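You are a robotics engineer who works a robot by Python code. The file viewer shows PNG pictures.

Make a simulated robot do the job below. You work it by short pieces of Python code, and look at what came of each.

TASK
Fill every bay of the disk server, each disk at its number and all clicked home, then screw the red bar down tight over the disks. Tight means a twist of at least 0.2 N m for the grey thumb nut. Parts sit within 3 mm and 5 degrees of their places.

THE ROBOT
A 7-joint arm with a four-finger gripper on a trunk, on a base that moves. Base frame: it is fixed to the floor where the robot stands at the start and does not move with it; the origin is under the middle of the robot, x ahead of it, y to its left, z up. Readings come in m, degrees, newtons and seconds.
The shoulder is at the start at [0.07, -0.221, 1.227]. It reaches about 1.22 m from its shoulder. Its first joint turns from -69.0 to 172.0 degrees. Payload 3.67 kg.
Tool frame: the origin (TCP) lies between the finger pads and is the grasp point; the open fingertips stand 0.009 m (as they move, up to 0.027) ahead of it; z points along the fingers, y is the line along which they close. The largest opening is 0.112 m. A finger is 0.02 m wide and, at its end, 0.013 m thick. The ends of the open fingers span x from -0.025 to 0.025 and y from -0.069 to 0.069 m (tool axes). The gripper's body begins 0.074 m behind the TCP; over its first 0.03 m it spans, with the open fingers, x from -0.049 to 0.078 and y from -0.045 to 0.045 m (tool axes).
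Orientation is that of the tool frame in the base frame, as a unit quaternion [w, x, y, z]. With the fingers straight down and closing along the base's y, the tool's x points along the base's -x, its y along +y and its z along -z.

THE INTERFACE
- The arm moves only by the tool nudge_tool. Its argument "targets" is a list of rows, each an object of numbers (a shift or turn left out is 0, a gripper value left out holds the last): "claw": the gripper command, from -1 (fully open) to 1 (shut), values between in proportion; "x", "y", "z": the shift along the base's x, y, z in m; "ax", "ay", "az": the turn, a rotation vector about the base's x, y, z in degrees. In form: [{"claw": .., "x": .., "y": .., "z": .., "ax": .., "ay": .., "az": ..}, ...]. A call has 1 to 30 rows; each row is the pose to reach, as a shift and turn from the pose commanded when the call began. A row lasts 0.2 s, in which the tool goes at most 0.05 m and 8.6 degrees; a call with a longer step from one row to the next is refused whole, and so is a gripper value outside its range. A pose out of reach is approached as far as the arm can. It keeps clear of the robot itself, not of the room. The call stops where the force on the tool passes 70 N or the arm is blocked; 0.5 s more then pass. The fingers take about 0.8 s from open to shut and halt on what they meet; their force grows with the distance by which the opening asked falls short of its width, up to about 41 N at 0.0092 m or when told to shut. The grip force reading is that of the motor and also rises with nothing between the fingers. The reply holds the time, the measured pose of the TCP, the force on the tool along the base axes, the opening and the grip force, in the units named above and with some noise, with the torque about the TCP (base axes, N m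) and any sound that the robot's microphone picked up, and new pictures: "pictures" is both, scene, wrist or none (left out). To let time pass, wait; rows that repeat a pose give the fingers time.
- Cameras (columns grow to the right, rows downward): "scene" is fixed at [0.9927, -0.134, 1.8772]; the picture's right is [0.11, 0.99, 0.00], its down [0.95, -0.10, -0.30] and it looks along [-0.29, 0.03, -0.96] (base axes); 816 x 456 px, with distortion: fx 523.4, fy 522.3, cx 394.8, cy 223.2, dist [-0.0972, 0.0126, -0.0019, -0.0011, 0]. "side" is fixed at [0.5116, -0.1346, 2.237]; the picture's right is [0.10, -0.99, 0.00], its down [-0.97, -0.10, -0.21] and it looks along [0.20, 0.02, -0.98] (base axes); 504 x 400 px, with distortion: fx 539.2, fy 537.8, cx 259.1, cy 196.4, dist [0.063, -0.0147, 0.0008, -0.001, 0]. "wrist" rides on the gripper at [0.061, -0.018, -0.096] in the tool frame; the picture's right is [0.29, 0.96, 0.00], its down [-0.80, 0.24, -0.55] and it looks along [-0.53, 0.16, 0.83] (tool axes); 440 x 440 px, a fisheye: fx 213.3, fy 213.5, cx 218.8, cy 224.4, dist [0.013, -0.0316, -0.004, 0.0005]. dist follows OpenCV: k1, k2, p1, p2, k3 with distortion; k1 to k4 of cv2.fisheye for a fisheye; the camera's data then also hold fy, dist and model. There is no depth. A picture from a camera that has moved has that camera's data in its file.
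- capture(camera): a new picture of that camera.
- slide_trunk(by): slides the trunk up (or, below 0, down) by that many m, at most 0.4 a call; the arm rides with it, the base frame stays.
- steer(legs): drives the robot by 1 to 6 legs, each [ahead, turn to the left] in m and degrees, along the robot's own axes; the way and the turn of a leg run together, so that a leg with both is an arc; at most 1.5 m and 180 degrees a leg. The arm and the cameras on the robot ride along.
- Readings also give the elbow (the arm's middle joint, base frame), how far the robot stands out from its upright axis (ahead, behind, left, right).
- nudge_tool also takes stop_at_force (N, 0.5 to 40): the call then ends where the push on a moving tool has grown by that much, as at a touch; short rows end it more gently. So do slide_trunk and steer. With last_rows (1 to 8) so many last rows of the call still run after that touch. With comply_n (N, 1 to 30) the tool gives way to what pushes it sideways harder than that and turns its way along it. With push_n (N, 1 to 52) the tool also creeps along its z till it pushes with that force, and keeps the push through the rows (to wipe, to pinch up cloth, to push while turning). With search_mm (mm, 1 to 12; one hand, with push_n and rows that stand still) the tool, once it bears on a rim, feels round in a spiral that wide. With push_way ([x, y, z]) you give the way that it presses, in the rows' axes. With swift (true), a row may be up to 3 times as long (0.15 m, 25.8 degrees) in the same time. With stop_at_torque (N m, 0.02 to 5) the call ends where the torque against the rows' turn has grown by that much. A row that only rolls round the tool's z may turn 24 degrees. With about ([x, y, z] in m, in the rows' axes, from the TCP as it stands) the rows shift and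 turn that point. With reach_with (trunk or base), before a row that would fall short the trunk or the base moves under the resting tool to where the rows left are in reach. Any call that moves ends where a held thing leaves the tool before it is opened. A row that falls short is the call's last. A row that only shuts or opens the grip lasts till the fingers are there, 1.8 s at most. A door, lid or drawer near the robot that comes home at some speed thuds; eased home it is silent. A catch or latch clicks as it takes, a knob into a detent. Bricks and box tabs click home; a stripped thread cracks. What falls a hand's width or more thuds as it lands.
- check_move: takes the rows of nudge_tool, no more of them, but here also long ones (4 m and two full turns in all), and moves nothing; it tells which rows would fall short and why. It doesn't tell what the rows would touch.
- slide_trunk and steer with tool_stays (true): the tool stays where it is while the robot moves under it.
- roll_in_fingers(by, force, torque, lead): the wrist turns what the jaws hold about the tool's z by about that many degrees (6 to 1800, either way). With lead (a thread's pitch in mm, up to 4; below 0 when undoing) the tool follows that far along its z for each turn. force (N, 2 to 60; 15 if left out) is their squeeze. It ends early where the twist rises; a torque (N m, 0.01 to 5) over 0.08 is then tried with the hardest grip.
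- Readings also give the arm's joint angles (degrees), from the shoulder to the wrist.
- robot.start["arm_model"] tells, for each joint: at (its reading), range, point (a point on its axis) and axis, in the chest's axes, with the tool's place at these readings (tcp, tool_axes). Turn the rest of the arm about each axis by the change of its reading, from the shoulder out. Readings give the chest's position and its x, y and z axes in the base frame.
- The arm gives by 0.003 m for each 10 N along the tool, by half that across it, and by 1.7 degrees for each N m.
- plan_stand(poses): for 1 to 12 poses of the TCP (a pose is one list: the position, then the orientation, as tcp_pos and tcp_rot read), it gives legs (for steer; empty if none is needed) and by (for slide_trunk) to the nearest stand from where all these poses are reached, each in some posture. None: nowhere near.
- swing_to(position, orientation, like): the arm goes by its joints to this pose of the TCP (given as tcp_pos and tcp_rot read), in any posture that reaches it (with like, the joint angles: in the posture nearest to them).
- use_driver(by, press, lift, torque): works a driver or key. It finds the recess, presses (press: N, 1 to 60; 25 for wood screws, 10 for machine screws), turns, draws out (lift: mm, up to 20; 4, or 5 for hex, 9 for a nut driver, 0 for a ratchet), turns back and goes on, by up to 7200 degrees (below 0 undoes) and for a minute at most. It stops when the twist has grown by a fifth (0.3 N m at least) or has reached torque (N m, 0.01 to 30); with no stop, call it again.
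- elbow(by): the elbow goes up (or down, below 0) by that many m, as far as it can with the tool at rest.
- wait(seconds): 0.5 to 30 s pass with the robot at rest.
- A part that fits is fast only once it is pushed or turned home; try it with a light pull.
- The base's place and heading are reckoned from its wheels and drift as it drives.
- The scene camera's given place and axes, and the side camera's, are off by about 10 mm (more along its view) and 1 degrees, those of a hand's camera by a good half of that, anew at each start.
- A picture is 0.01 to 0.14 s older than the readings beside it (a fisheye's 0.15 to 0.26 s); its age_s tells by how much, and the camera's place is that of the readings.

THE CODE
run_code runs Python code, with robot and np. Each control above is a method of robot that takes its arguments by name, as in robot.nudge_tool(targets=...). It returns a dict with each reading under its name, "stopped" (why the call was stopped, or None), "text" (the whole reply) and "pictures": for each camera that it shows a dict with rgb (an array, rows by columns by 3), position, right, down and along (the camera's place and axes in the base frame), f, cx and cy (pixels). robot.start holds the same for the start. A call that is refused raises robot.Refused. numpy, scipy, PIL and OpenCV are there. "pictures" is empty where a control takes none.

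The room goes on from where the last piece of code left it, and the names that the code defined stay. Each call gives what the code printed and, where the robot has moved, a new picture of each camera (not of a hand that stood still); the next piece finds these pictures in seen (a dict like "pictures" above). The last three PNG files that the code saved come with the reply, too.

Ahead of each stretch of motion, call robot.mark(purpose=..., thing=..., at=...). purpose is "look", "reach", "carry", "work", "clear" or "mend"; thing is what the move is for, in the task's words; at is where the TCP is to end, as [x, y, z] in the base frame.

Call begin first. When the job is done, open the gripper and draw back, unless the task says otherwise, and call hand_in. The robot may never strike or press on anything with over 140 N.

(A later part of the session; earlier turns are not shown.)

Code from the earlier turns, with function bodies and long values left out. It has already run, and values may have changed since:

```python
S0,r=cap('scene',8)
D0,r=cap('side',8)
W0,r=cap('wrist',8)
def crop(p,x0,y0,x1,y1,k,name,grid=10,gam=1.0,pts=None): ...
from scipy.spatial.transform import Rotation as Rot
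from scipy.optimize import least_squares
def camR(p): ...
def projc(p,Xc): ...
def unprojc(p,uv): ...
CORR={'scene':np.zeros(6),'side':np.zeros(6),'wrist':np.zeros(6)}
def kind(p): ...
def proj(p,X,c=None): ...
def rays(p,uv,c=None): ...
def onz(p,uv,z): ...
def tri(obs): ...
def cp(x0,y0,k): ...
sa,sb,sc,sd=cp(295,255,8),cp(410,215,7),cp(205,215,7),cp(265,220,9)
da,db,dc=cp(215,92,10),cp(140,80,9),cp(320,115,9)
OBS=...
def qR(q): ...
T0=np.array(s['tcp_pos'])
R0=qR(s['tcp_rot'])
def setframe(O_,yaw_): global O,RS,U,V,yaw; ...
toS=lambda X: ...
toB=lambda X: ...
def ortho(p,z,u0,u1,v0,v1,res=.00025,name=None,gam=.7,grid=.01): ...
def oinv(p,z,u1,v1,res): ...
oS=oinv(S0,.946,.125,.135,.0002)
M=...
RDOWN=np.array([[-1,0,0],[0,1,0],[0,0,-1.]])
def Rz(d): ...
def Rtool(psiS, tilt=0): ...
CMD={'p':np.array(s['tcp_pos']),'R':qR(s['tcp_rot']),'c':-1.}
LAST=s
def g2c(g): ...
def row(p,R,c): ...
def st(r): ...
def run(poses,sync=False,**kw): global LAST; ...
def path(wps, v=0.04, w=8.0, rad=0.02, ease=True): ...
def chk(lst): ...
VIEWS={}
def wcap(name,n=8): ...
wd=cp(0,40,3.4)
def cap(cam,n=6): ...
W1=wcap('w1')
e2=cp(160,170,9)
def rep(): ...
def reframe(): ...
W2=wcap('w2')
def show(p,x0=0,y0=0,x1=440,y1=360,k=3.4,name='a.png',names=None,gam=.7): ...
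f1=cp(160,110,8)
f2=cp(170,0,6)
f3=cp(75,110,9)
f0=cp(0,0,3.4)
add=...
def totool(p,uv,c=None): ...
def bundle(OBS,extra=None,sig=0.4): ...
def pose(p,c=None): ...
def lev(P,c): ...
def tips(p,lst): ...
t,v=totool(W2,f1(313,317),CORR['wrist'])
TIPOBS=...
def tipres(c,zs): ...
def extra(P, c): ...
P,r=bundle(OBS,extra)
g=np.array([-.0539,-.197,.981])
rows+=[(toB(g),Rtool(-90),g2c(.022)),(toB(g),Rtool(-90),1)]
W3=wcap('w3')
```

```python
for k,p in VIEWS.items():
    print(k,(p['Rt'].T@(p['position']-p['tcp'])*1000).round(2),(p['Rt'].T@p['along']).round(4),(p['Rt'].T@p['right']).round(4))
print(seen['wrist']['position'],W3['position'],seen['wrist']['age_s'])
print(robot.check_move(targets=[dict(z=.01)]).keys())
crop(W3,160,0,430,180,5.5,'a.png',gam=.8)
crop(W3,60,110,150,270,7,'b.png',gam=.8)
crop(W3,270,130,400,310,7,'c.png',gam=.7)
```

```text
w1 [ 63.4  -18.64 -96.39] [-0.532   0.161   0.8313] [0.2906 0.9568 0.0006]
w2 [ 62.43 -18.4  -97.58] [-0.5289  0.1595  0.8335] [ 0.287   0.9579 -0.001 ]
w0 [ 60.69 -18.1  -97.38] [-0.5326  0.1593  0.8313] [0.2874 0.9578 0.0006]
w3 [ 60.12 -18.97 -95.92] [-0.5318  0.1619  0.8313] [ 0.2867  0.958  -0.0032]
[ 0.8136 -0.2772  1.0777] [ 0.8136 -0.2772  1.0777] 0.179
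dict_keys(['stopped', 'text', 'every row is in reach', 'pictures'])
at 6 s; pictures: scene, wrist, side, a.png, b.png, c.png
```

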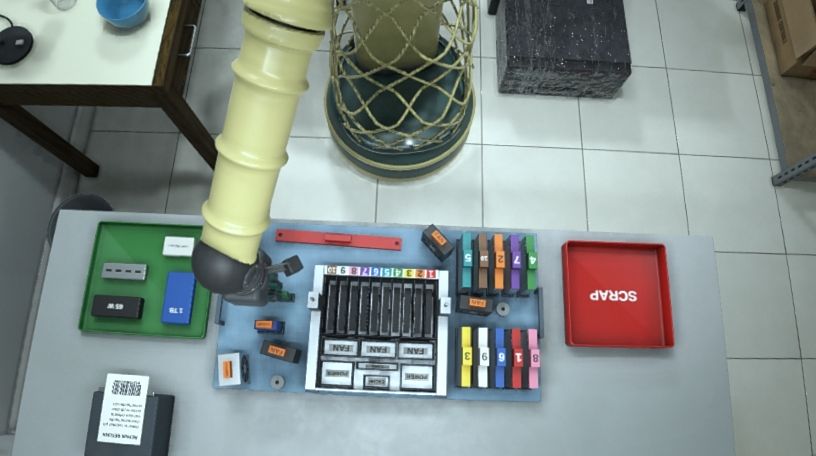

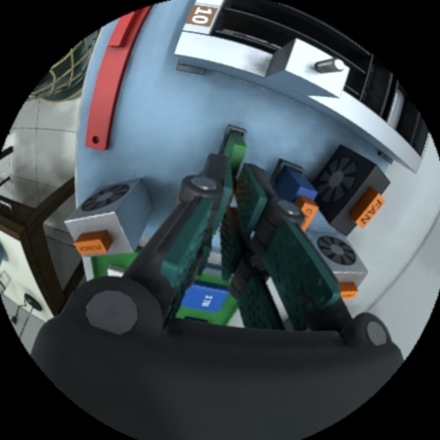

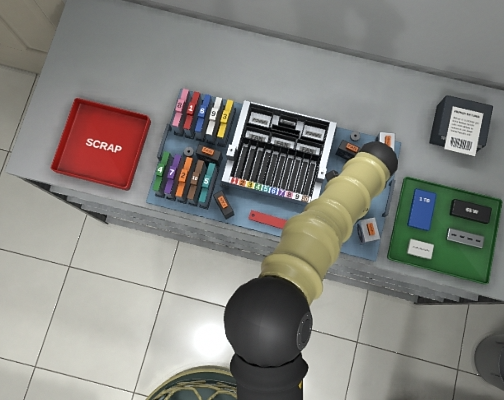

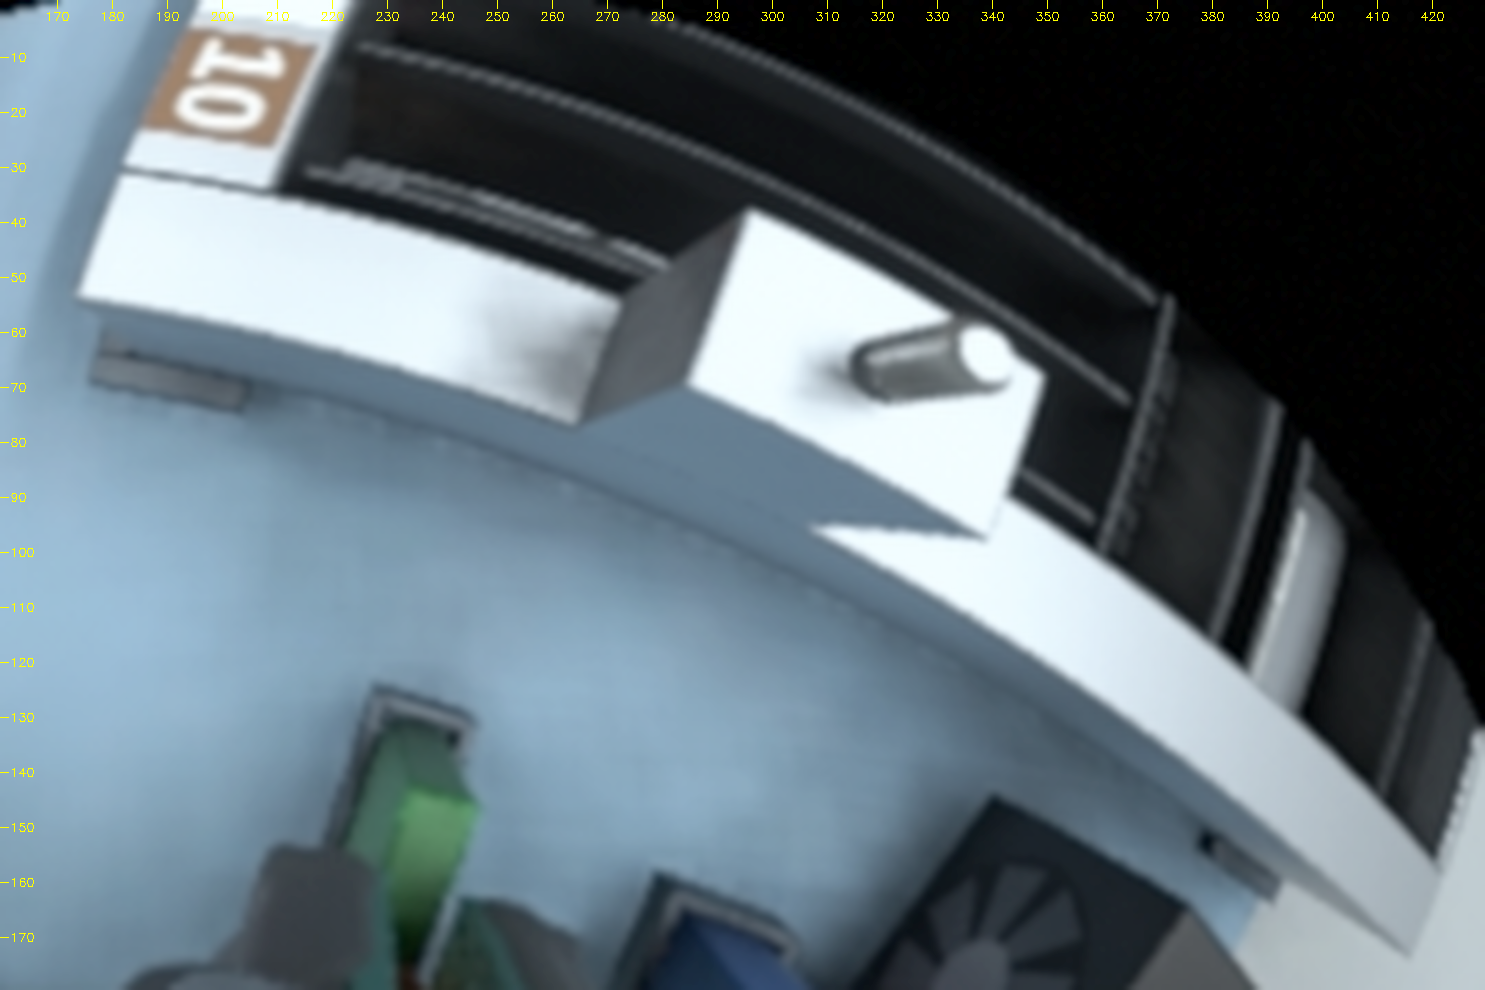

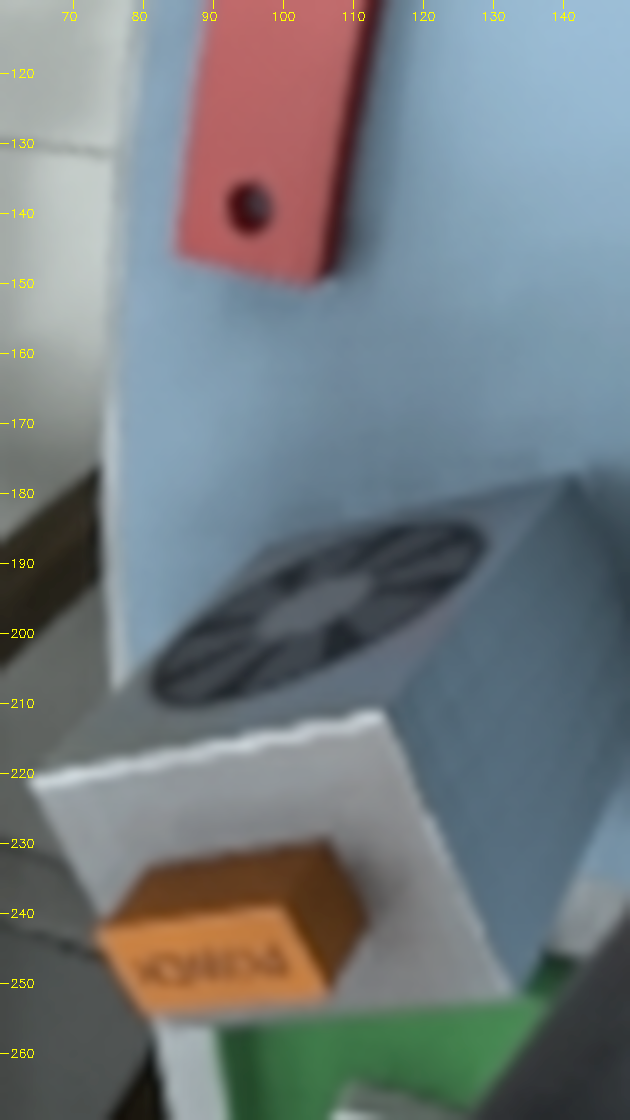

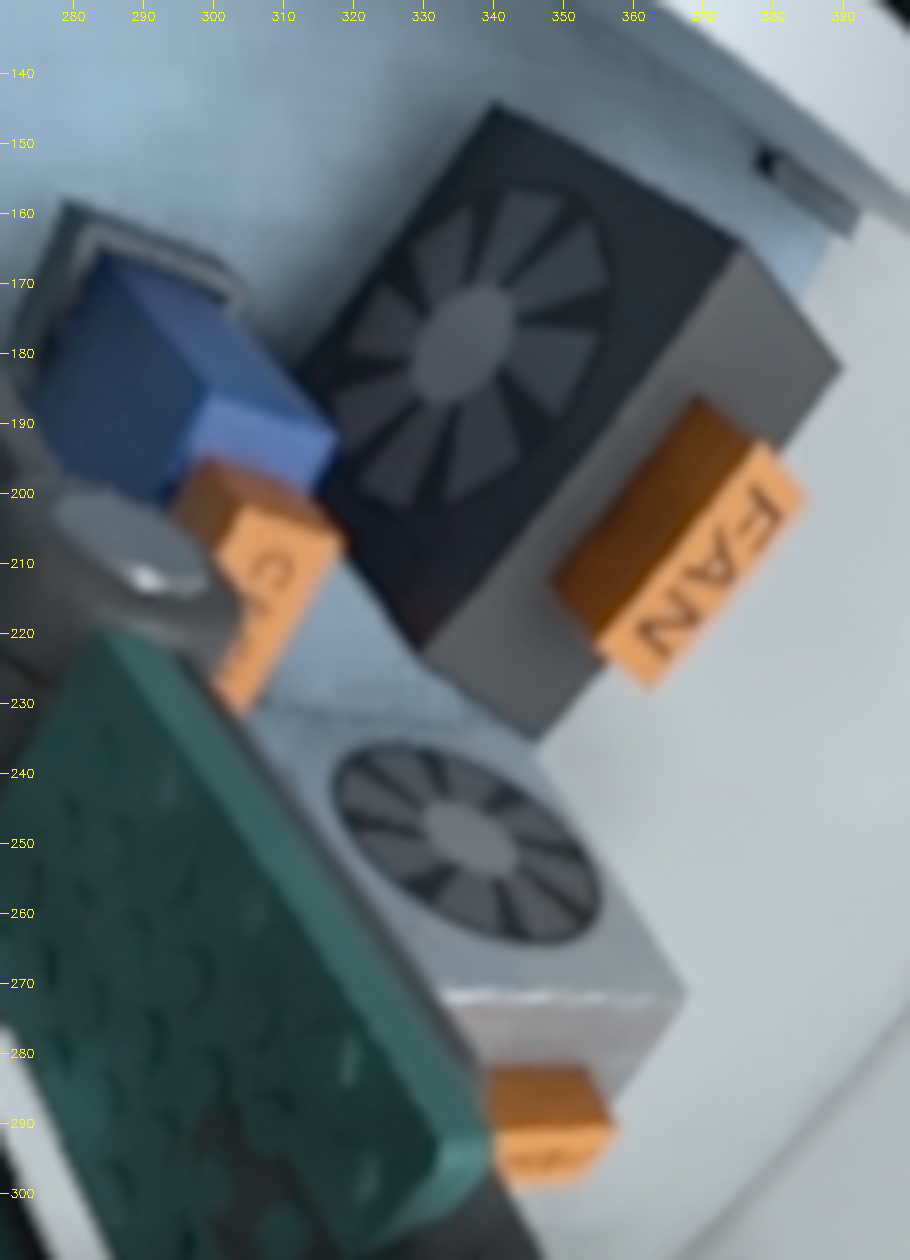

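```python
RCT=RDOWN.T@camR(W0); TCT=np.array([.061,-.018,-.096])
def toolpose(p):
    Rt=camR(p)@RCT.T; return np.array(p['position'])-Rt@TCT,Rt
def ypr(R): return Rot.from_matrix(RS.T@R@RDOWN.T).as_euler('zyx',degrees=True)
for k,p in VIEWS.items():
    t,Rt=toolpose(p); print(k,'cam',(t*1000).round(1),ypr(Rt).round(2),'read',(p['tcp']*1000).round(1),ypr(p['Rt']).round(2)); p['tcp'],p['Rt']=t,Rt
print(CMD['p']*1000)
def wcap(name,n=8):
    p,_=cap('wrist',n); p['tcp'],p['Rt']=toolpose(p); p['gap']=LAST['finger_gap']; del p['all']; p['cmd']=CMD['p'].copy()
    VIEWS[name]=p; print(name,'tool at',(toS(p['tcp'])*1000).round(1),ypr(p['Rt']).round(2),'cmd',(toS(CMD['p'])*1000).round(1),ypr(CMD['R']).round(2)); return p
g1=cp(160,0,5.5);g2=cp(60,110,7);g3=cp(270,130,7)
add={'holeR':g2(249,207),'srvNR':g1(76,296),'srvFR':g1(1411,957),'lab10':g1(229,88),'postR_NL':g1(749,208),'postR_NR':g1(687,383),'postR_FL':g1(1047,376),'studTopR':g1(986,354),
'pwrA2':g2(29,781),'fanC':g3(702,566),'fanC2':g3(741,243),'fanC3':g3(845,368),'fanC4':g3(537,743),'pwrA':g2(211,968)}
for k,uv in add.items():
    print(k,(proj(W3,P[k])[0]-uv).round(1)); OBS[k].append((W3,uv))
OBS['pwrA3']=M['pwrA3']+[(W3,g2(385,710)),(W1,wd(520,424))]
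OBS['pwrA4']=M['pwrA4']+[(W3,g2(514,992))]
OBS['pwrB3']=M['pwrB3']+[(W3,g3(689,991)),(W1,e2(516,1106))]
OBS['fanC1']=M['fanC1']+[(W3,g3(422,655)),(W1,e2(562,752))]
OBS['cacheTopFL']=[(W3,g3(339,434)),(W2,f1(1106,519)),(W1,e2(633,620))]
OBS['cacheTopNL']=[(W3,g3(213,396)),(W2,f1(972,470)),(W1,e2(612,532))]
OBS['fanCfoot']=[(W3,g3(494,99)),(W2,f2(908,819)),(W1,e2(872,531))]
def lev(P,c):
    r=[]
    for g in (['srvNR','srvNL','srvFL','srvFR'],['lab%d'%i for i in (1,2,3,4,5,6,7,8,10)],['holeR','holeL'],['nutL','nutR'],['fanA','fanB','fanC'],['pwrA','pwrB'],['d%d'%i for i in range(1,11)],['postR_NL','postR_NR','postL_NL','postR_FL'],['fanC1','fanC2','fanC3','fanC4'],['pwrA2','pwrA3','pwrA4','pwrB3']):
        z=np.array([P[n][2] for n in g]); r+=list((z-z.mean())/.0003)
    return np.array(r)
P,r=bundle(OBS,extra); reframe(); rep(); print(r.sd[12:18]*1000,r.sd[r.nc:r.nc+3]*1000,extra.z,extra.r.round(1))
for p in VIEWS.values(): print(p['dc'][:3]*1000,np.degrees(p['dc'][3:]))
print(toS(W3['tcp']),toS(CMD['p']))
```

```text
w1 cam [ 774.4 -284.6 1090.1] [-34.9    0.07  -0.27] read [ 776.3 -285.8 1089.6] [-35.09   0.16  -0.2 ]
w2 cam [ 825.2 -338.7 1020.9] [-89.7   -0.03  -0.02] read [ 825.3 -340.4 1019.5] [-89.68  -0.01  -0.16]
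w0 cam [ 649.6 -219.2 1196.5] [ 8.6  0.  -0. ] read [ 649.1 -219.1 1195. ] [ 8.6   0.11 -0.02]
w3 cam [ 822.3 -340.3  981.7] [-89.8    0.12  -0.08] read [ 823.1 -339.4  981.7] [-89.76   0.32  -0.02]
[ 822.786  -341.7198  981.    ]
holeR [-0.5 -0.2]
srvNR [ 0.3 -1.9]
srvFR [1.6 0.1]
lab10 [ 0.4 -2.8]
postR_NL [ 1.7 -3.1]
postR_NR [ 2.  -2.6]
postR_FL [ 2.6 -2.2]
studTopR [ 2.2 -2. ]
pwrA2 [-1.   0.3]
fanC [ 2.4 -0.1]
fanC2 [1.7 0.4]
fanC3 [ 1.5 -0.3]
fanC4 [1.3 0.4]
pwrA [-0.1 -0.8]
yaw [-8.3389 -8.4849 -8.3831] O [ 0.9054 -0.1526  0.    ] pitch 0.01988985728322852
{'scene': (array([0. , 4.2, 7.4]), array([-0.42,  0.07, -0.04])), 'side': (array([ 0.8, -3.2,  3.1]), array([-0.1 ,  0.33, -0.19])), 'wrist': (array([-3.6,  3.2,  5.6]), array([ 0.04,  0.06, -0.1 ]))}
srvNR [-109.2 -120.7  942.5] [-0.1  0.1  0.2  0.3  0.2 -0.1 -0.1  0.3 -0.  -0. ]
srvNL [-108.9  121.   942.6] [ 0.  -0.  -0.2 -0.3  0.  -0.4 -0.2  0.1]
srvFL [108.9 120.5 942.5] [-0.1 -0.2 -0.4 -0.1 -0.4  0.4]
srvFR [ 109.2 -120.8  942.5] [-0.1  0.1  0.2  0.1 -0.4  0.8  0.7 -0.1 -0.4 -0.2 -0.   0.1]
lab1 [-101.7   89.7  943.5] [-0.1 -0.   0.1  0.1  0.  -0.1  0.4  0.1]
lab2 [-101.9   69.5  943.5] [-0.1 -0.   0.1  0.1  0.2 -0.2  0.1  0.2]
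lab3 [-101.7   49.7  943.5] [-0.1  0.   0.   0.1  0.1 -0.3  0.1  0.2]
lab4 [-101.8   29.8  943.6] [ 0.   0.1  0.   0.1  0.1 -0.2  0.   0.1]
lab5 [-101.8   10.   943.5] [ 0.   0.   0.   0.   0.2 -0.  -0.1  0.1]
lab6 [-101.7  -10.   943.6] [-0.   0.1  0.1  0.   0.1 -0.1  0.   0. ]
lab7 [-101.7  -29.7  943.6] [ 0.1  0.2  0.1  0.1  0.1  0.  -0.1 -0.1]
lab8 [-101.6  -49.6  943.6] [ 0.   0.2  0.2  0.   0.2  0.1 -0.1 -0.1]
lab10 [-101.6  -89.6  943.5] [-0.1  0.1  0.2  0.1  0.  -0.1 -0.4 -0.   0.3  0.1 -0.1 -0.7]
holeR [-174.5 -198.6  900.9] [ 0.2  0.2  0.4 -0.   0.1 -0.2  0.1  0.1 -0.1  0.4]
holeL [-166.6   25.6  900.8] [-0.   0.2 -0.2  0.3 -0.1  0.3  0.  -0.3]
nutL [-47.9 226.4 907.5] [ 0.  -0.1  0.1 -0.1]
nutR [  99.8 -177.2  907.5] [0.  0.  0.  0.1]
fanA [-163.5  101.3  964.9] [ 0.1 -0.2  0.  -0.3 -0.1 -0.1]
fanB [-49.2 170.2 964.9] [-0.1 -0.  -0.2 -0.2 -0.1 -0.2]
fanC [  47.  -170.3  964.9] [ 0.   0.   0.1  0.2 -0.2  0.3  0.2 -0.5 -0.2  0.3  0.2 -0.1]
card [ -54.2 -198.2  963.6] [ 0.1  0.1 -0.2  0.1  0.  -0.1 -0.3  0.3 -0.  -0.1]
cache [   2.8 -198.3  957.9] [ 0.2  0.  -0.2 -0.1  0.1 -0.1 -0.4  0.2]
pwrA [-139.4 -256.3  971.3] [-0.3 -0.2  0.2 -0.3 -0.2  0.   0.2 -0.3]
pwrB [  82.4 -250.9  971.2] [ 0.3 -0.2  0.3 -0.1 -0.   0.3]
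d5 [-126.5  151.8  974.1] [-0.1 -0.1 -0.1 -0.1]
d10 [-126.3  180.7  974.1] [-0.  -0.1  0.  -0.1]
d2 [-126.3  209.7  974.1] [-0.  -0.   0.  -0.1]
d7 [-126.   238.5  974.1] [0.1 0.1 0.  0.1]
d4 [-126.3  267.2  974.1] [ 0.  -0.1  0.  -0.1]
d3 [ 43.2 151.9 974.1] [0.1 0.  0.1 0.1]
d9 [ 43.2 180.9 974.1] [0.  0.  0.  0.1]
d6 [ 43.1 209.7 974.1] [-0.   0.  -0.1  0.1]
d1 [ 43.  238.5 974.1] [-0.   0.  -0.   0.1]
d8 [ 42.9 267.4 974.1] [0.1 0.  0.1 0. ]
postR_NL [ -53.8 -103.   985.1] [-0.   0.1 -0.2 -0.1 -0.8  0.1 -0.5 -0.3  0.2  0.2 -0.  -0.3]
postR_NR [ -53.6 -120.9  985.2] [ 0.1  0.2 -0.2 -0.1  0.2 -0.1 -0.3  0.3  0.1 -0. ]
postL_NL [-53.8 121.3 985.1] [-0.1 -0.  -0.1 -0.1]
studTopR [ -39.6 -112.  1002.1] [ 0.1 -0.1 -0.1  0.1 -0.1  0. ]
postR_FL [ -25.4 -102.9  985.1] [ 0.   0.  -0.8  0.   0.1 -0.2]
card_NR [ -58.4 -232.5  950.2] [ 0.1 -0.1 -0.3  0.1  0.1 -0.1]
card_FL [ -50.3 -164.8  949.6] [ 0.1  0.   0.  -0.1 -0.1 -0.2]
pwrA2 [-172.4 -251.   958. ] [-0.1 -0.6  0.1 -0.1  0.2 -0.3 -0.   0.2]
fanC3 [  65.4 -144.3  952.8] [ 0.   0.2 -0.1 -0.4 -0.2  0.   0.1  0.  -0.2 -0.1]
fanC2 [  41.3 -139.6  952.6] [-0.3 -0.2  0.2  0.2  0.2 -0.4  0.5 -0.2 -0.   0.4]
fanC4 [  52.  -201.6  952.7] [ 0.  -0.  -0.2 -0.3  0.1  0.2  0.3 -0.4 -0.2  0.1]
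pwrA3 [-124.1 -228.   958. ] [-0.3 -0.   0.1  0.5 -0.1 -0.   0.3  0.2]
pwrA4 [-108.3 -260.8  958. ] [-0.1 -0.1 -0.  -0.   0.  -0. ]
pwrB3 [ 105.6 -228.1  958. ] [-0.3 -0.   0.   0.1 -0.  -0.   0.6  0.1]
fanC1 [  28.9 -195.8  952.6] [ 0.7  0.1 -0.6  0.  -0.1  0.1 -0.2  0.8]
cacheTopFL [  11.8 -179.   943.1] [ 0.2  0.3  0.  -0.5 -0.5 -0.4]
cacheTopNL [  -7.2 -178.1  948.9] [-0.  -0.2  0.  -0.1 -1.5  1.1]
fanCfoot [  42.7 -138.9  894.4] [ 0.1  0.3 -0.1 -0.   0.3 -0.3]
[0.4387 0.8514 1.2683 2.1943 2.4294 3.1405] [0.5353 0.472  1.6966] [0.0078 0.0254] [-1.  -0.2  0.2  2.2 -1.3 -0.4 -0.6 -0.7  0.8  0.5  0.3  1.   0.5 -1.1 -0.3 -0.9  1.  -1.   0.1  0.7 -0.9  0.7]
[-0.2619  0.1559  0.0003] [-0.0246 -0.0432 -0.0002]
[ 0.1686 -0.2176  0.6226] [ 0.0018 -0.0114  0.0162]
[ 0.1649 -0.1338 -0.0359] [ 0.0266  0.039  -0.0433]
[ 0.0063  0.0761 -0.6809] [0.0196 0.0437 0.0588]
[-0.0548 -0.1978  0.9817] [-0.0541 -0.1992  0.981 ]
at 6 s; pictures: none, as the robot has not moved
```

```python
c0=toS(CMD['p'])
robot.mark(purpose='carry',thing='card',at=toB([.064,0,.988]).tolist())
R=Rtool(-90)
run(path([(toB([c0[0],c0[1],1.005]),R,1)],v=.02,ease=False)[:-1]+[] if False else path([(toB([c0[0],c0[1],1.095]),R,1),(toB([.064,-.06,1.10]),R,1),(toB([.0645,-.001,1.075]),R,1),(toB([.0645,-.001,1.045]),R,1)],v=.035,rad=.025))
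W4=wcap('w4'); show(W4)
```

```text
t=9.3 S [  64.6   -1.  1043.8] ypr [-89.95   0.32  -0.02] F [ 0.1 -0.4 -0.8] M [-0.01 -0.01 -0.03] gap 0.0081 gf 40.0 stop None
   | joints allow a turn about the tool's z of: [90.0, -300.0]
w4 tool at [  63.8   -0.7 1045.4] [-89.93   0.21  -0.01] cmd [  64.5   -1.  1045. ] [-90.   0.  -0.]
at 9 s; pictures: scene, wrist, side, a.png
```

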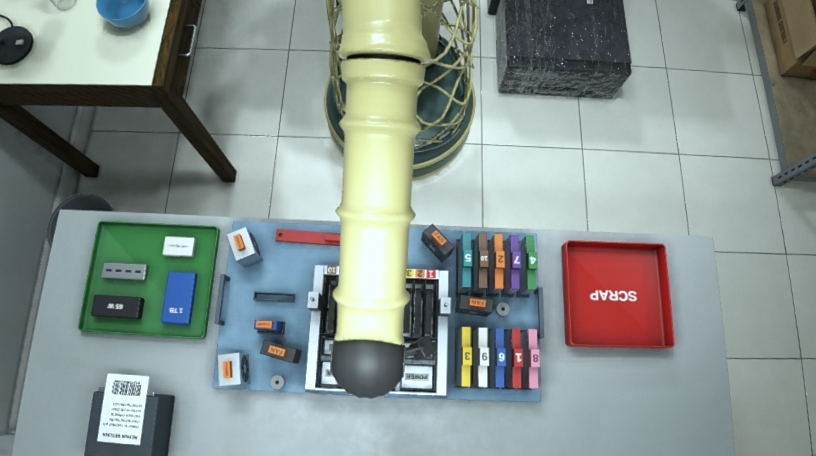

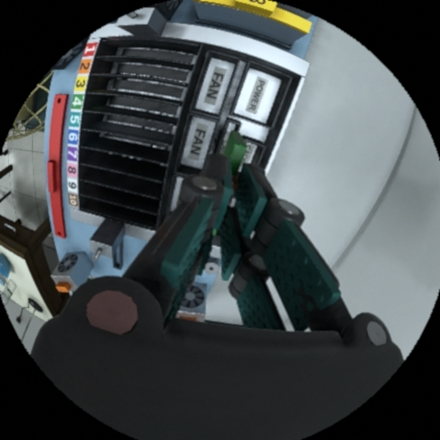

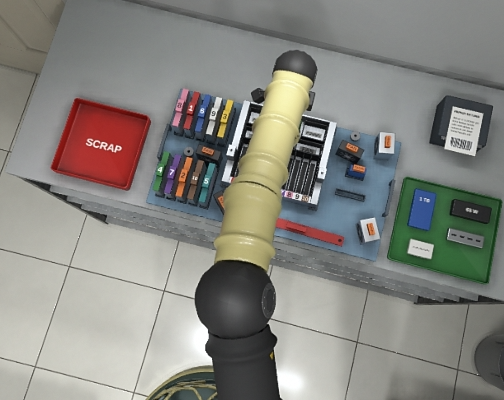

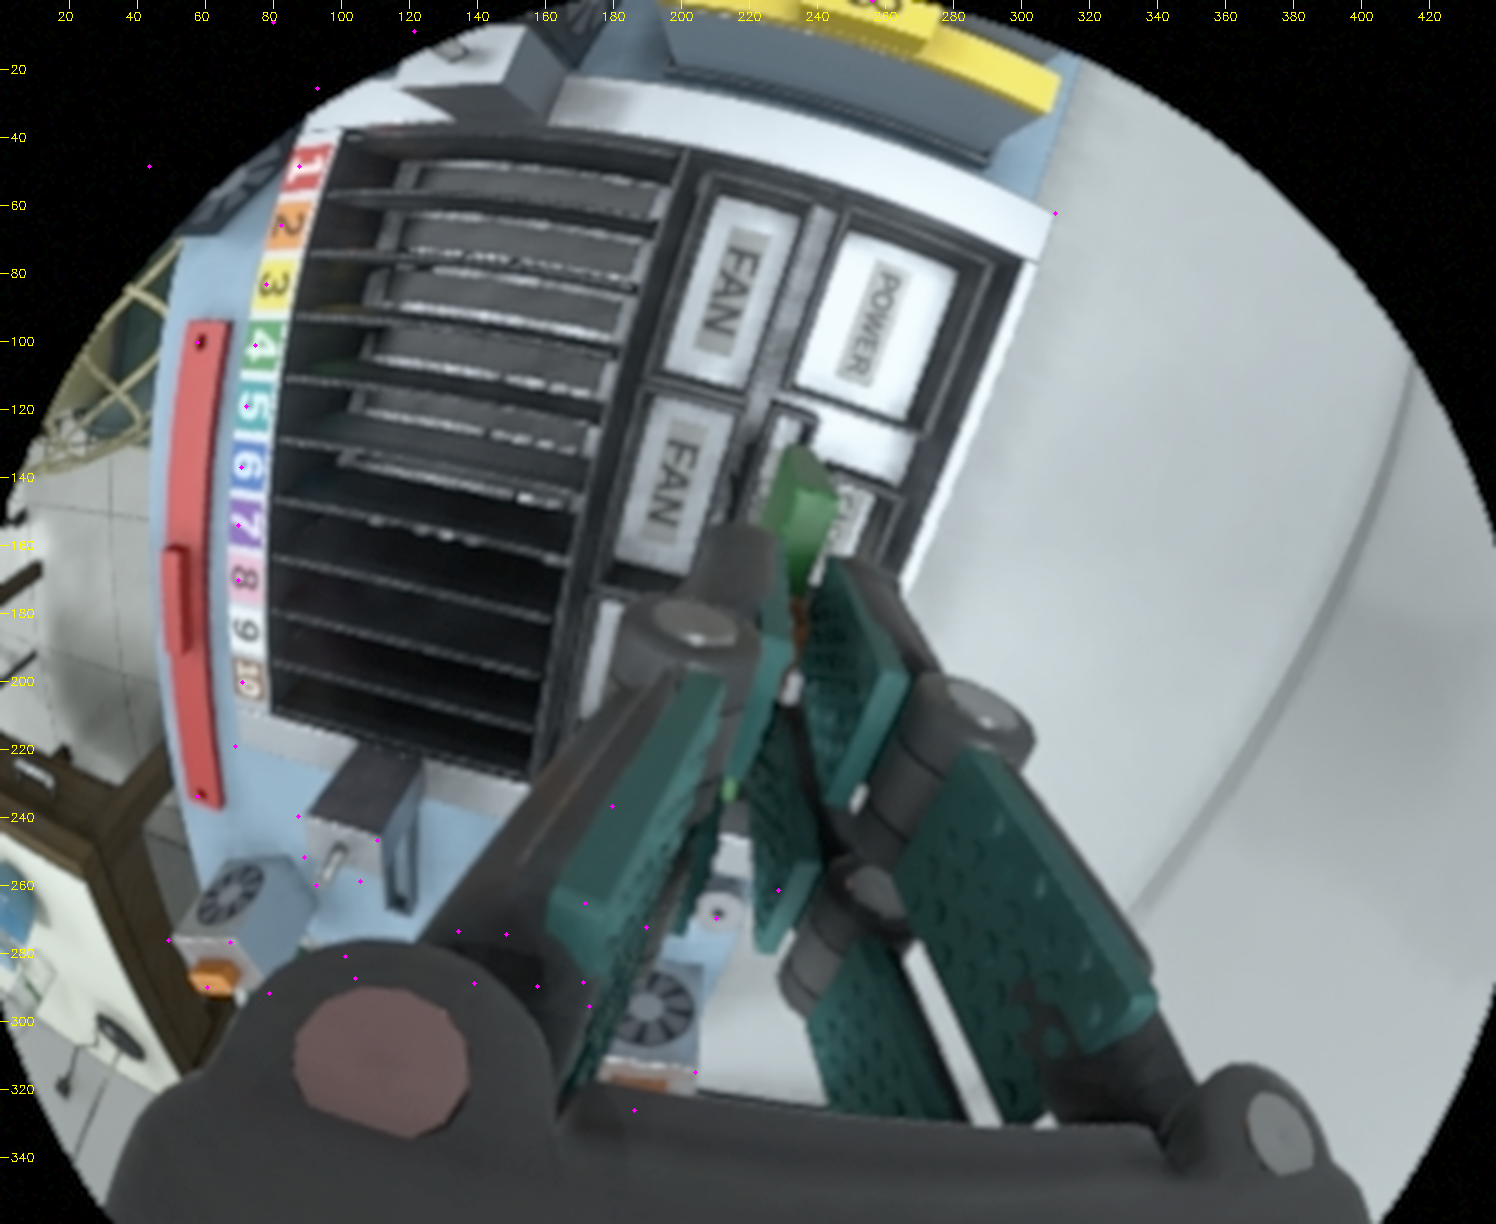

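```python
crop(W4,170,30,320,190,9,'a.png',gam=.6)
crop(W4,40,20,190,160,9,'b.png',gam=.7)
crop(W4,40,140,170,300,8,'c.png',gam=.7)
```

```text
at 9 s; pictures: a.png, b.png, c.png
```

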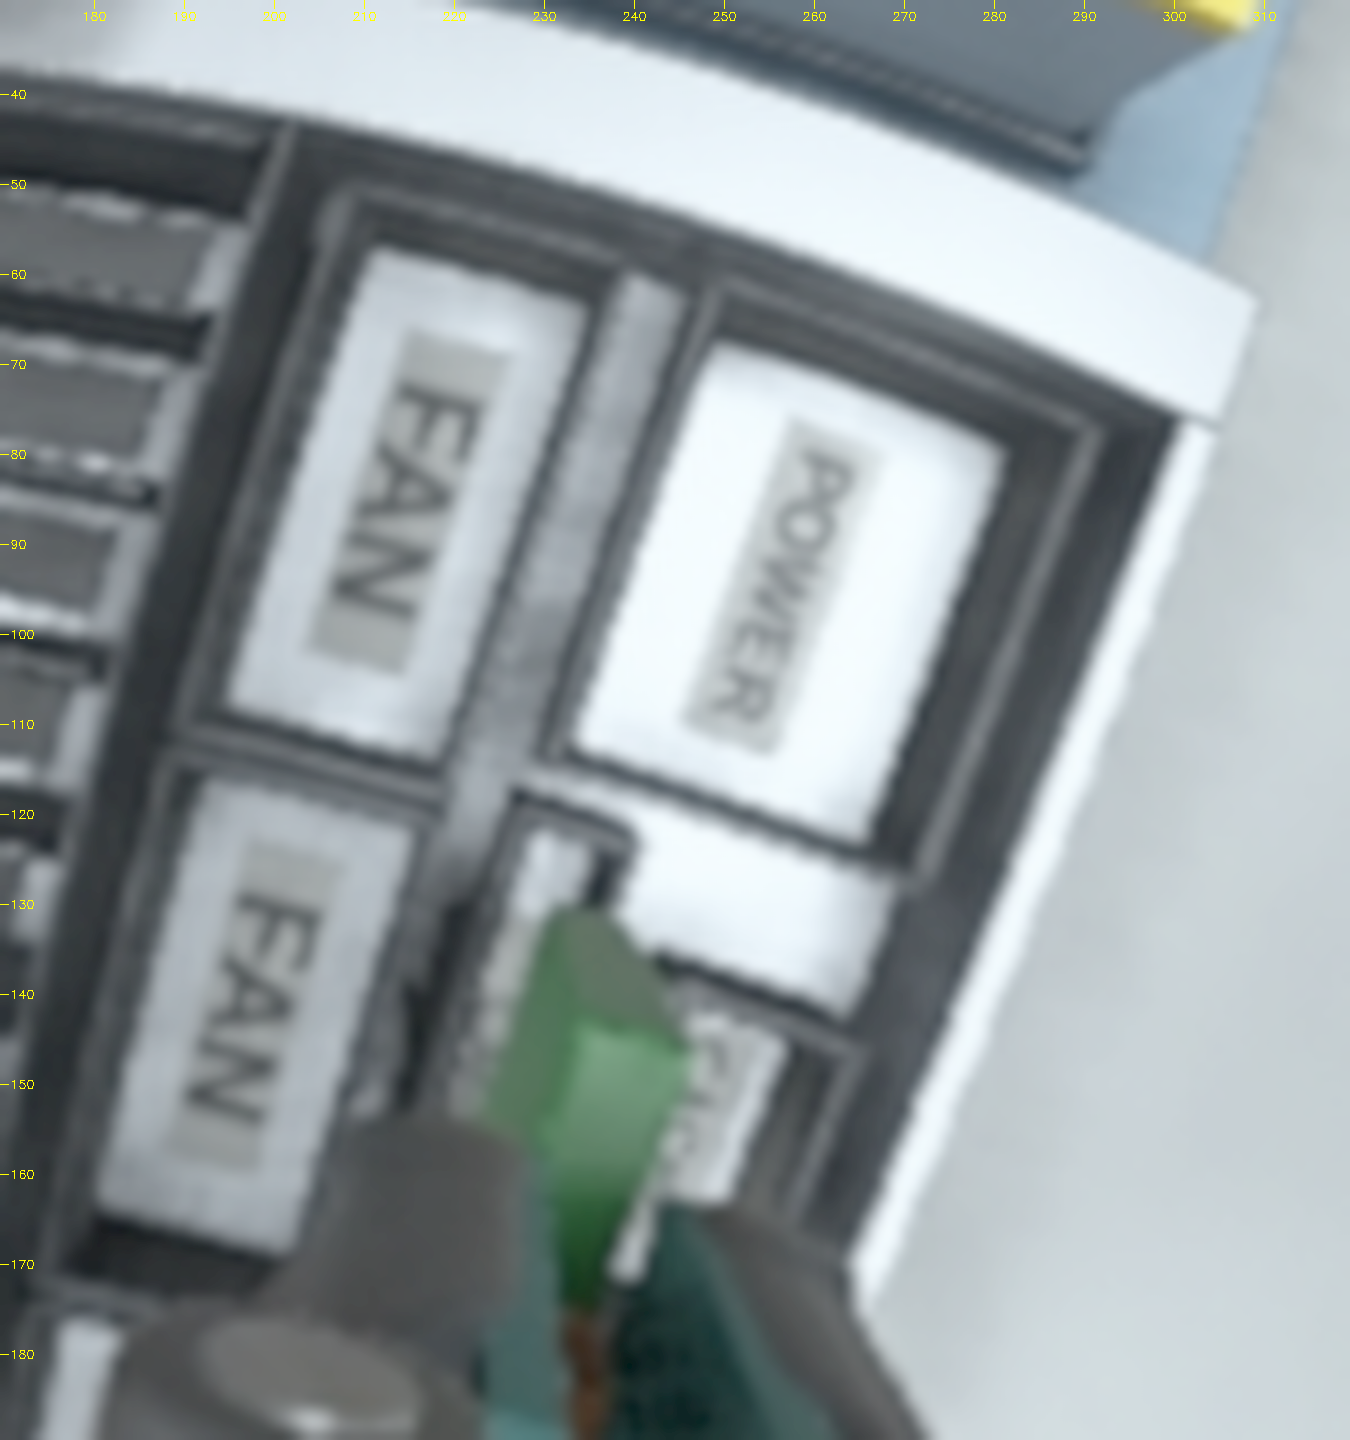

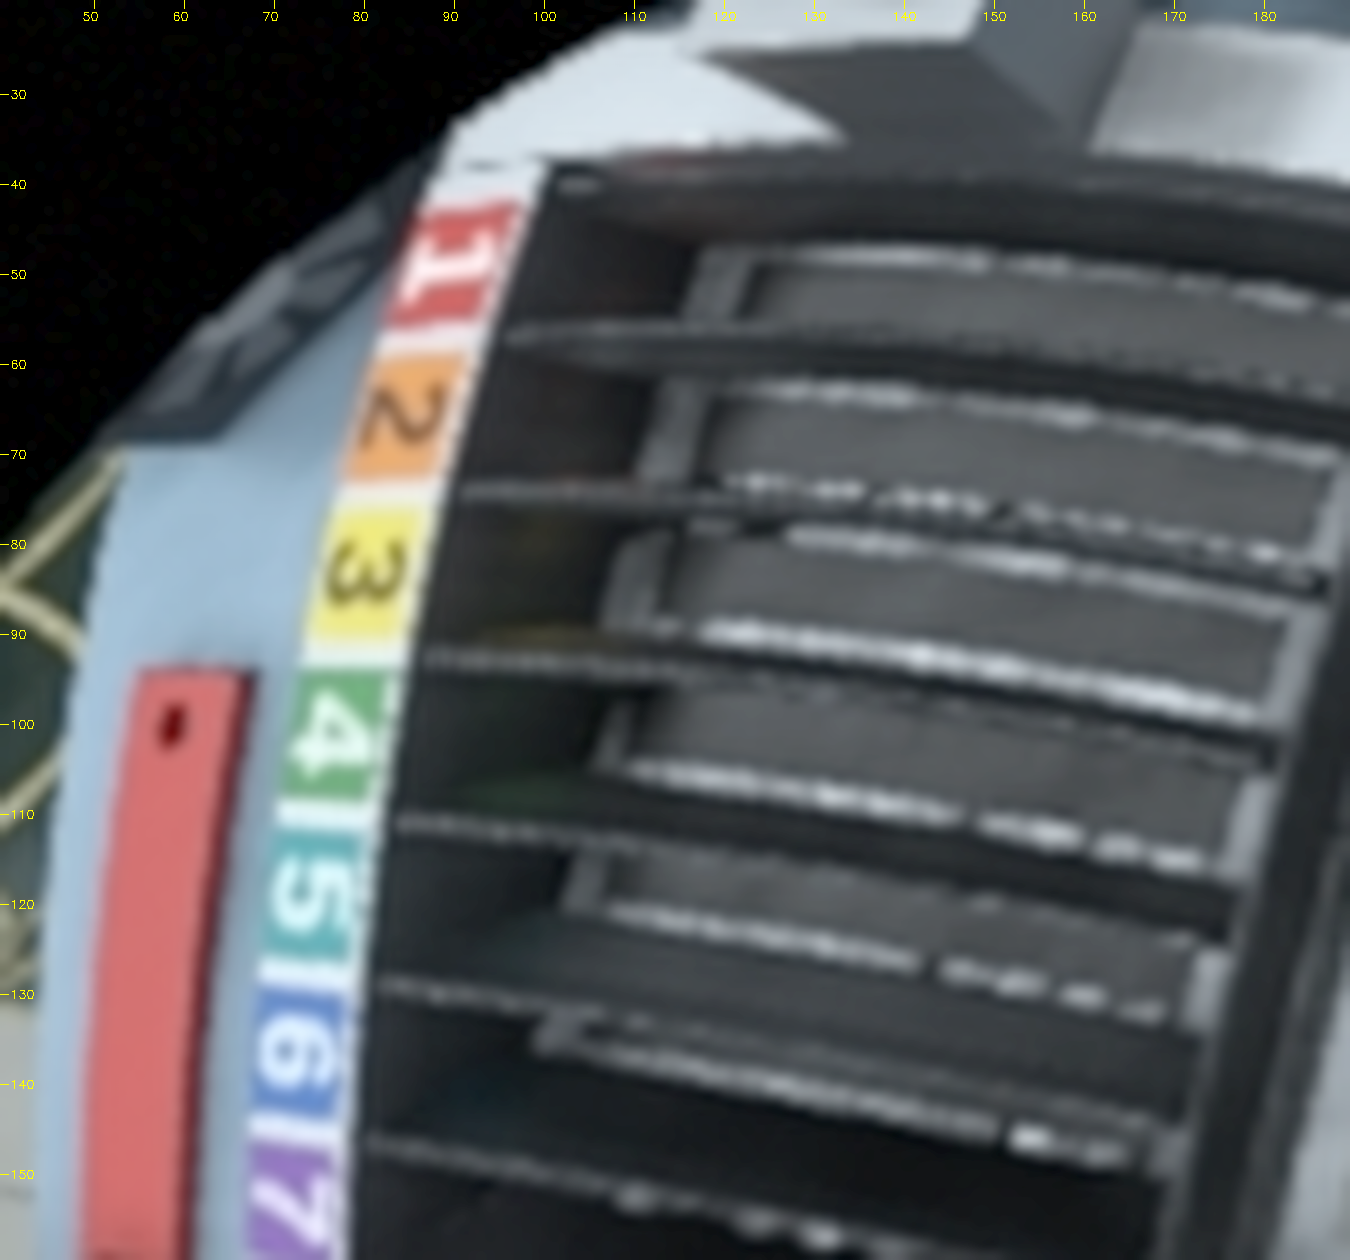

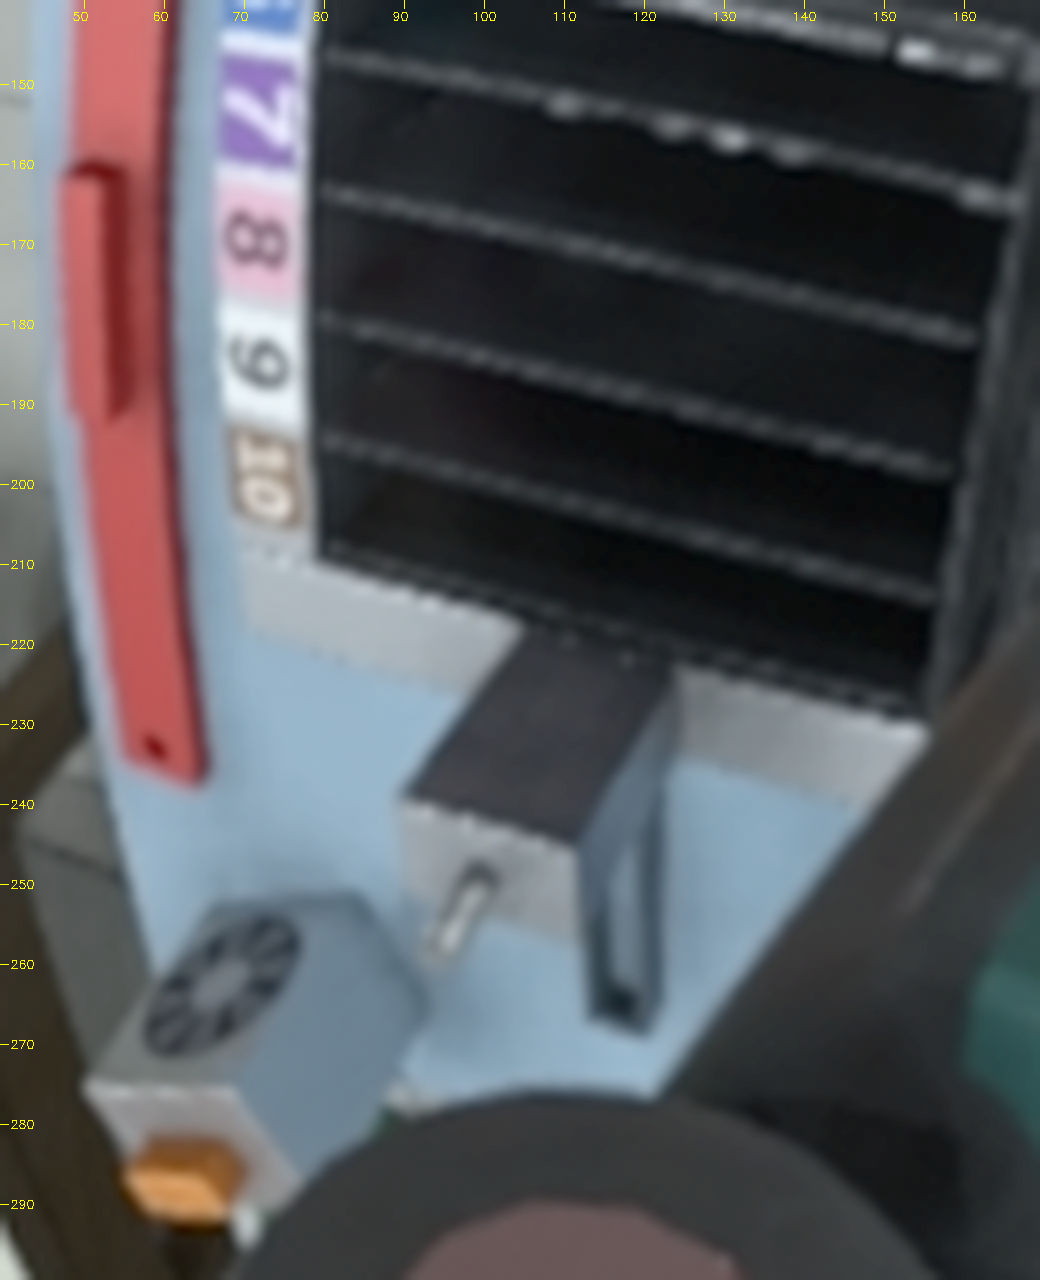

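```python
h1=cp(170,30,9);h2=cp(40,20,9);h3=cp(40,140,8)
add={'srvFL':h1(1260,296),'lab1':h2(453,265),'lab2':h2(404,415),'lab3':h2(364,572),'lab4':h2(335,733),'lab5':h2(313,894),'lab6':h2(298,1054),'lab7':h3(259,113),'lab8':h3(257,239),'lab10':h3(264,478),
'holeL':h2(173,725),'holeR':h3(155,747),'postR_NL':h3(399,796),'postR_FL':h3(579,848),'studTopR':h3(441,953),'pwrA2':h3(81,1083),'pwrA3':h3(232,1089),'pwrA':h3(177,1195),'nutR':f0(718,913)}
for k,uv in add.items():
    print(k,(proj(W4,P[k])[0]-uv).round(1)); OBS[k].append((W4,uv))
OBS['pwrLlab']=M['pwrLlab']+[(W4,h1(783,587))]
OBS['fanMlab']=M['fanMlab']+[(W4,h1(253,1008))]
OBS['fanLlab']=[(S0,oS(345,445)),(W4,h1(408,503))]
OBS['pwrLfloorFL']=M['pwrLfloorFL']+[(W4,h1(1008,450))]
OBS['d3FRtop']=[(W4,f0(1050,114)),(S0,sb(359,1201)),(D0,db(843,181))]
OBS.pop('cacheTopNL')
P,r=bundle(OBS,extra); reframe(); rep(); print(r.sd[12:18]*1000,r.sd[r.nc:r.nc+3]*1000,extra.z,extra.r.round(1))
for p in VIEWS.values(): print(p['dc'][:3]*1000,np.degrees(p['dc'][3:]))
print(toS(W4['tcp']),toS(CMD['p']),toS(W3['tcp']))
```

```text
srvFL [ 0.3 -0.1]
lab1 [-2.1 -0.4]
lab2 [-2.2  0.1]
lab3 [-2.   0.2]
lab4 [-2.2  0.3]
lab5 [-2.2  0.3]
lab6 [-2.1  0.4]
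lab7 [-2.1  0.4]
lab8 [-2.  1.]
lab10 [-1.6  1.1]
holeL [-1.2  0.3]
holeR [-1.2  0.8]
postR_NL [-2.   0.6]
postR_FL [-1.4  1.1]
studTopR [-2.   1.4]
pwrA2 [-0.4  1.3]
pwrA3 [-1.1  1. ]
pwrA [-1.  1.]
nutR [-0.4  1.7]
yaw [-8.4027 -8.5389 -8.411 ] O [ 0.9054 -0.153   0.    ] pitch 0.019881876808299927
{'scene': (array([1.2, 5.4, 7.9]), array([-0.37, -0.01,  0.02])), 'side': (array([ 0.2, -7.3,  3.5]), array([-0.29,  0.37, -0.19])), 'wrist': (array([-3.1,  3.3,  5.8]), array([ 0.05, -0.13, -0.16]))}
srvNR [-109.  -120.6  941.7] [-0.   0.   0.3  0.3  0.3 -0.2 -0.1  0.3 -0.   0. ]
srvNL [-108.8  121.   941.8] [-0.  -0.1 -0.1 -0.3  0.  -0.3 -0.1  0.1]
srvFL [108.4 120.5 941.7] [-0.1 -0.6 -0.4 -0.  -0.2  0.3  0.1  0. ]
srvFR [ 109.4 -120.8  941.8] [-0.1  0.1  0.3  0.  -0.4  0.7  0.7 -0.1 -0.4 -0.2 -0.   0.1]
lab1 [-101.4   89.6  942.3] [-0.2  0.1  0.2  0.  -0.1 -0.2  0.3  0.2 -0.3 -0.2]
lab2 [-101.6   69.6  942.3] [-0.   0.1  0.1 -0.   0.2 -0.2  0.1  0.2 -0.2 -0. ]
lab3 [-101.5   49.8  942.4] [-0.   0.1  0.   0.   0.1 -0.3  0.1  0.2 -0.1 -0. ]
lab4 [-101.5   29.9  942.4] [ 0.   0.2  0.  -0.   0.1 -0.2 -0.1  0.2 -0.2 -0.1]
lab5 [-101.5   10.1  942.4] [ 0.   0.1  0.1 -0.   0.1 -0.  -0.2  0.1 -0.2 -0.1]
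lab6 [-101.4  -10.   942.4] [ 0.   0.2  0.1 -0.1  0.1 -0.2 -0.1  0.  -0.1 -0.1]
lab7 [-101.3  -29.8  942.4] [ 0.   0.3  0.1 -0.   0.1 -0.  -0.3  0.  -0.1 -0.2]
lab8 [-101.3  -49.4  942.4] [ 0.1  0.3  0.1 -0.   0.3  0.1 -0.2 -0.1 -0.   0.1]
lab10 [-101.5  -89.4  942.4] [ 0.   0.1  0.2  0.1  0.1 -0.2 -0.4 -0.2  0.3  0.2 -0.1 -0.5  0.1  0.1]
holeR [-174.5 -198.7  900.5] [ 0.2  0.1  0.5 -0.   0.2 -0.2  0.2  0.2 -0.1  0.4 -0.   0. ]
holeL [-166.6   25.5  900.5] [-0.1  0.1 -0.1  0.4 -0.   0.2  0.1 -0.3  0.1  0.1]
nutL [-47.9 226.7 904.5] [0. 0. 0. 0.]
nutR [  99.8 -177.6  904.5] [ 0.1 -0.1  0.   0.4  0.2  0.1]
fanA [-163.4  101.3  964.2] [ 0.1 -0.2  0.  -0.3 -0.2 -0.1]
fanB [-49.1 170.3 964.2] [-0.1 -0.1 -0.1 -0.3 -0.1 -0.1]
fanC [  47.3 -170.3  964.2] [-0.   0.1  0.1  0.1 -0.1  0.2  0.1 -0.5 -0.2  0.2  0.2 -0.1]
card [ -53.9 -198.2  963.2] [ 0.1  0.1 -0.2  0.   0.1 -0.1 -0.3  0.4 -0.  -0.1]
cache [   3.  -198.3  957.5] [ 0.2  0.  -0.2 -0.1  0.2 -0.1 -0.4  0.2]
pwrA [-139.2 -256.4  971.1] [-0.4 -0.2  0.2 -0.3 -0.2 -0.   0.2 -0.3 -0.   0.1]
pwrB [  82.6 -250.8  970.9] [ 0.2 -0.3  0.4 -0.1  0.   0.3]
d5 [-126.4  152.   972.5] [-0.1 -0.  -0.1 -0.1]
d10 [-126.2  180.8  972.5] [-0.  -0.1  0.  -0.1]
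d2 [-126.2  209.9  972.5] [-0. -0.  0. -0.]
d7 [-126.   238.7  972.5] [0.1 0.1 0.  0.2]
d4 [-126.2  267.4  972.5] [ 0.  -0.1  0.  -0.1]
d3 [ 43.3 152.1 972.5] [0.1 0.  0.1 0.1]
d9 [ 43.3 181.1 972.5] [0. 0. 0. 0.]
d6 [ 43.2 209.9 972.5] [-0.   0.  -0.1  0. ]
d1 [ 43.1 238.7 972.5] [-0.  0. -0.  0.]
d8 [ 43.  267.6 972.5] [ 0.1 -0.   0.1  0. ]
postR_NL [ -53.3 -103.   984.5] [-0.   0.2 -0.2 -0.2 -0.8  0.1 -0.5 -0.2  0.2  0.3 -0.  -0.2 -0.5 -0.4]
postR_NR [ -53.2 -120.8  984.5] [ 0.2  0.3 -0.2 -0.2  0.2 -0.  -0.3  0.3  0.  -0.1]
postL_NL [-53.6 121.4 984.5] [-0.1 -0.1 -0.1 -0.1]
studTopR [ -38.9 -111.7 1001.1] [ 0.2 -0.1 -0.   0.1 -0.1  0.1 -0.1 -0. ]
postR_FL [ -24.9 -102.7  984.4] [-0.  -0.  -0.8  0.1  0.1 -0.3  0.1  0.1]
card_NR [ -58.2 -232.5  949.9] [ 0.1 -0.1 -0.3  0.1  0.1 -0.1]
card_FL [ -50.  -164.9  949. ] [ 0.1  0.   0.  -0.1 -0.1 -0.1]
pwrA2 [-172.4 -251.2  957.7] [-0.2 -0.8  0.   0.1  0.2 -0.4 -0.1  0.   0.5  0.4]
fanC3 [  65.6 -144.3  952.2] [-0.   0.2 -0.  -0.4 -0.2  0.   0.1  0.1 -0.1 -0.1]
fanC2 [  41.6 -139.6  952.1] [-0.4 -0.2  0.3  0.2  0.2 -0.4  0.5 -0.1 -0.   0.4]
fanC4 [  52.3 -201.6  952.1] [ 0.  -0.  -0.1 -0.3  0.1  0.2  0.3 -0.4 -0.1  0.1]
pwrA3 [-123.9 -228.1  957.6] [-0.3 -0.1  0.1  0.5 -0.  -0.1  0.3  0.2 -0.   0.1]
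pwrA4 [-108.1 -260.9  957.7] [-0.1 -0.1 -0.   0.   0.1 -0.1]
pwrB3 [ 105.7 -228.   957.6] [-0.3 -0.1  0.1  0.1  0.1  0.1  0.6  0. ]
fanC1 [  29.1 -195.8  952.1] [ 0.7  0.1 -0.5 -0.  -0.2  0.1 -0.2  0.7]
cacheTopFL [  12.2 -179.   942.5] [ 0.2  0.3  0.  -0.5 -0.5 -0.4]
fanCfoot [  42.8 -139.   893.8] [ 0.1  0.3 -0.2 -0.   0.3 -0.3]
pwrLlab [ 79.5  71.3 896.4] [ 0.1 -0.  -0.2 -0.  -0.   0.2]
fanMlab [ 33.7   0.  897.7] [ 0.2 -0.  -0.1  0.2  0.1  0.2]
fanLlab [ 33.1  68.2 882.4] [-0.1  0.2 -0.1 -0.1]
pwrLfloorFL [ 99.7  99.5 896. ] [ 0.1 -0.1  0.   0.2  0.1  0.1]
d3FRtop [ 93.2 143.6 960.5] [ 0.1  0.  -0.  -0.1 -0.1  0.5]
[0.3755 0.8369 1.258  1.9453 1.7988 2.2125] [0.4456 0.4384 1.618 ] [0.0078 0.0252] [-1.  -0.3  0.2  2.2 -1.3 -0.3 -0.6 -0.6  0.6  0.3  0.4  0.8  0.5 -1.1 -0.2 -0.9  1.  -1.  -0.2  0.4 -1.2  0.4]
[-0.1858  0.1106  0.1828] [-0.0049 -0.0338 -0.0017]
[ 0.2425 -0.239   0.8141] [-0.0166  0.0005  0.0346]
[ 0.2472 -0.202   0.0333] [ 0.0749  0.099  -0.0213]
[-0.0693  0.0106 -0.4223] [-0.005   0.0727  0.0877]
[-0.0832  0.3265 -0.6166] [-0.0491 -0.1146 -0.0691]
[ 0.0637 -0.0003  1.0454] [ 0.0644 -0.0006  1.045 ] [-0.0547 -0.1975  0.9817]
at 9 s; pictures: none, as the robot has not moved
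```

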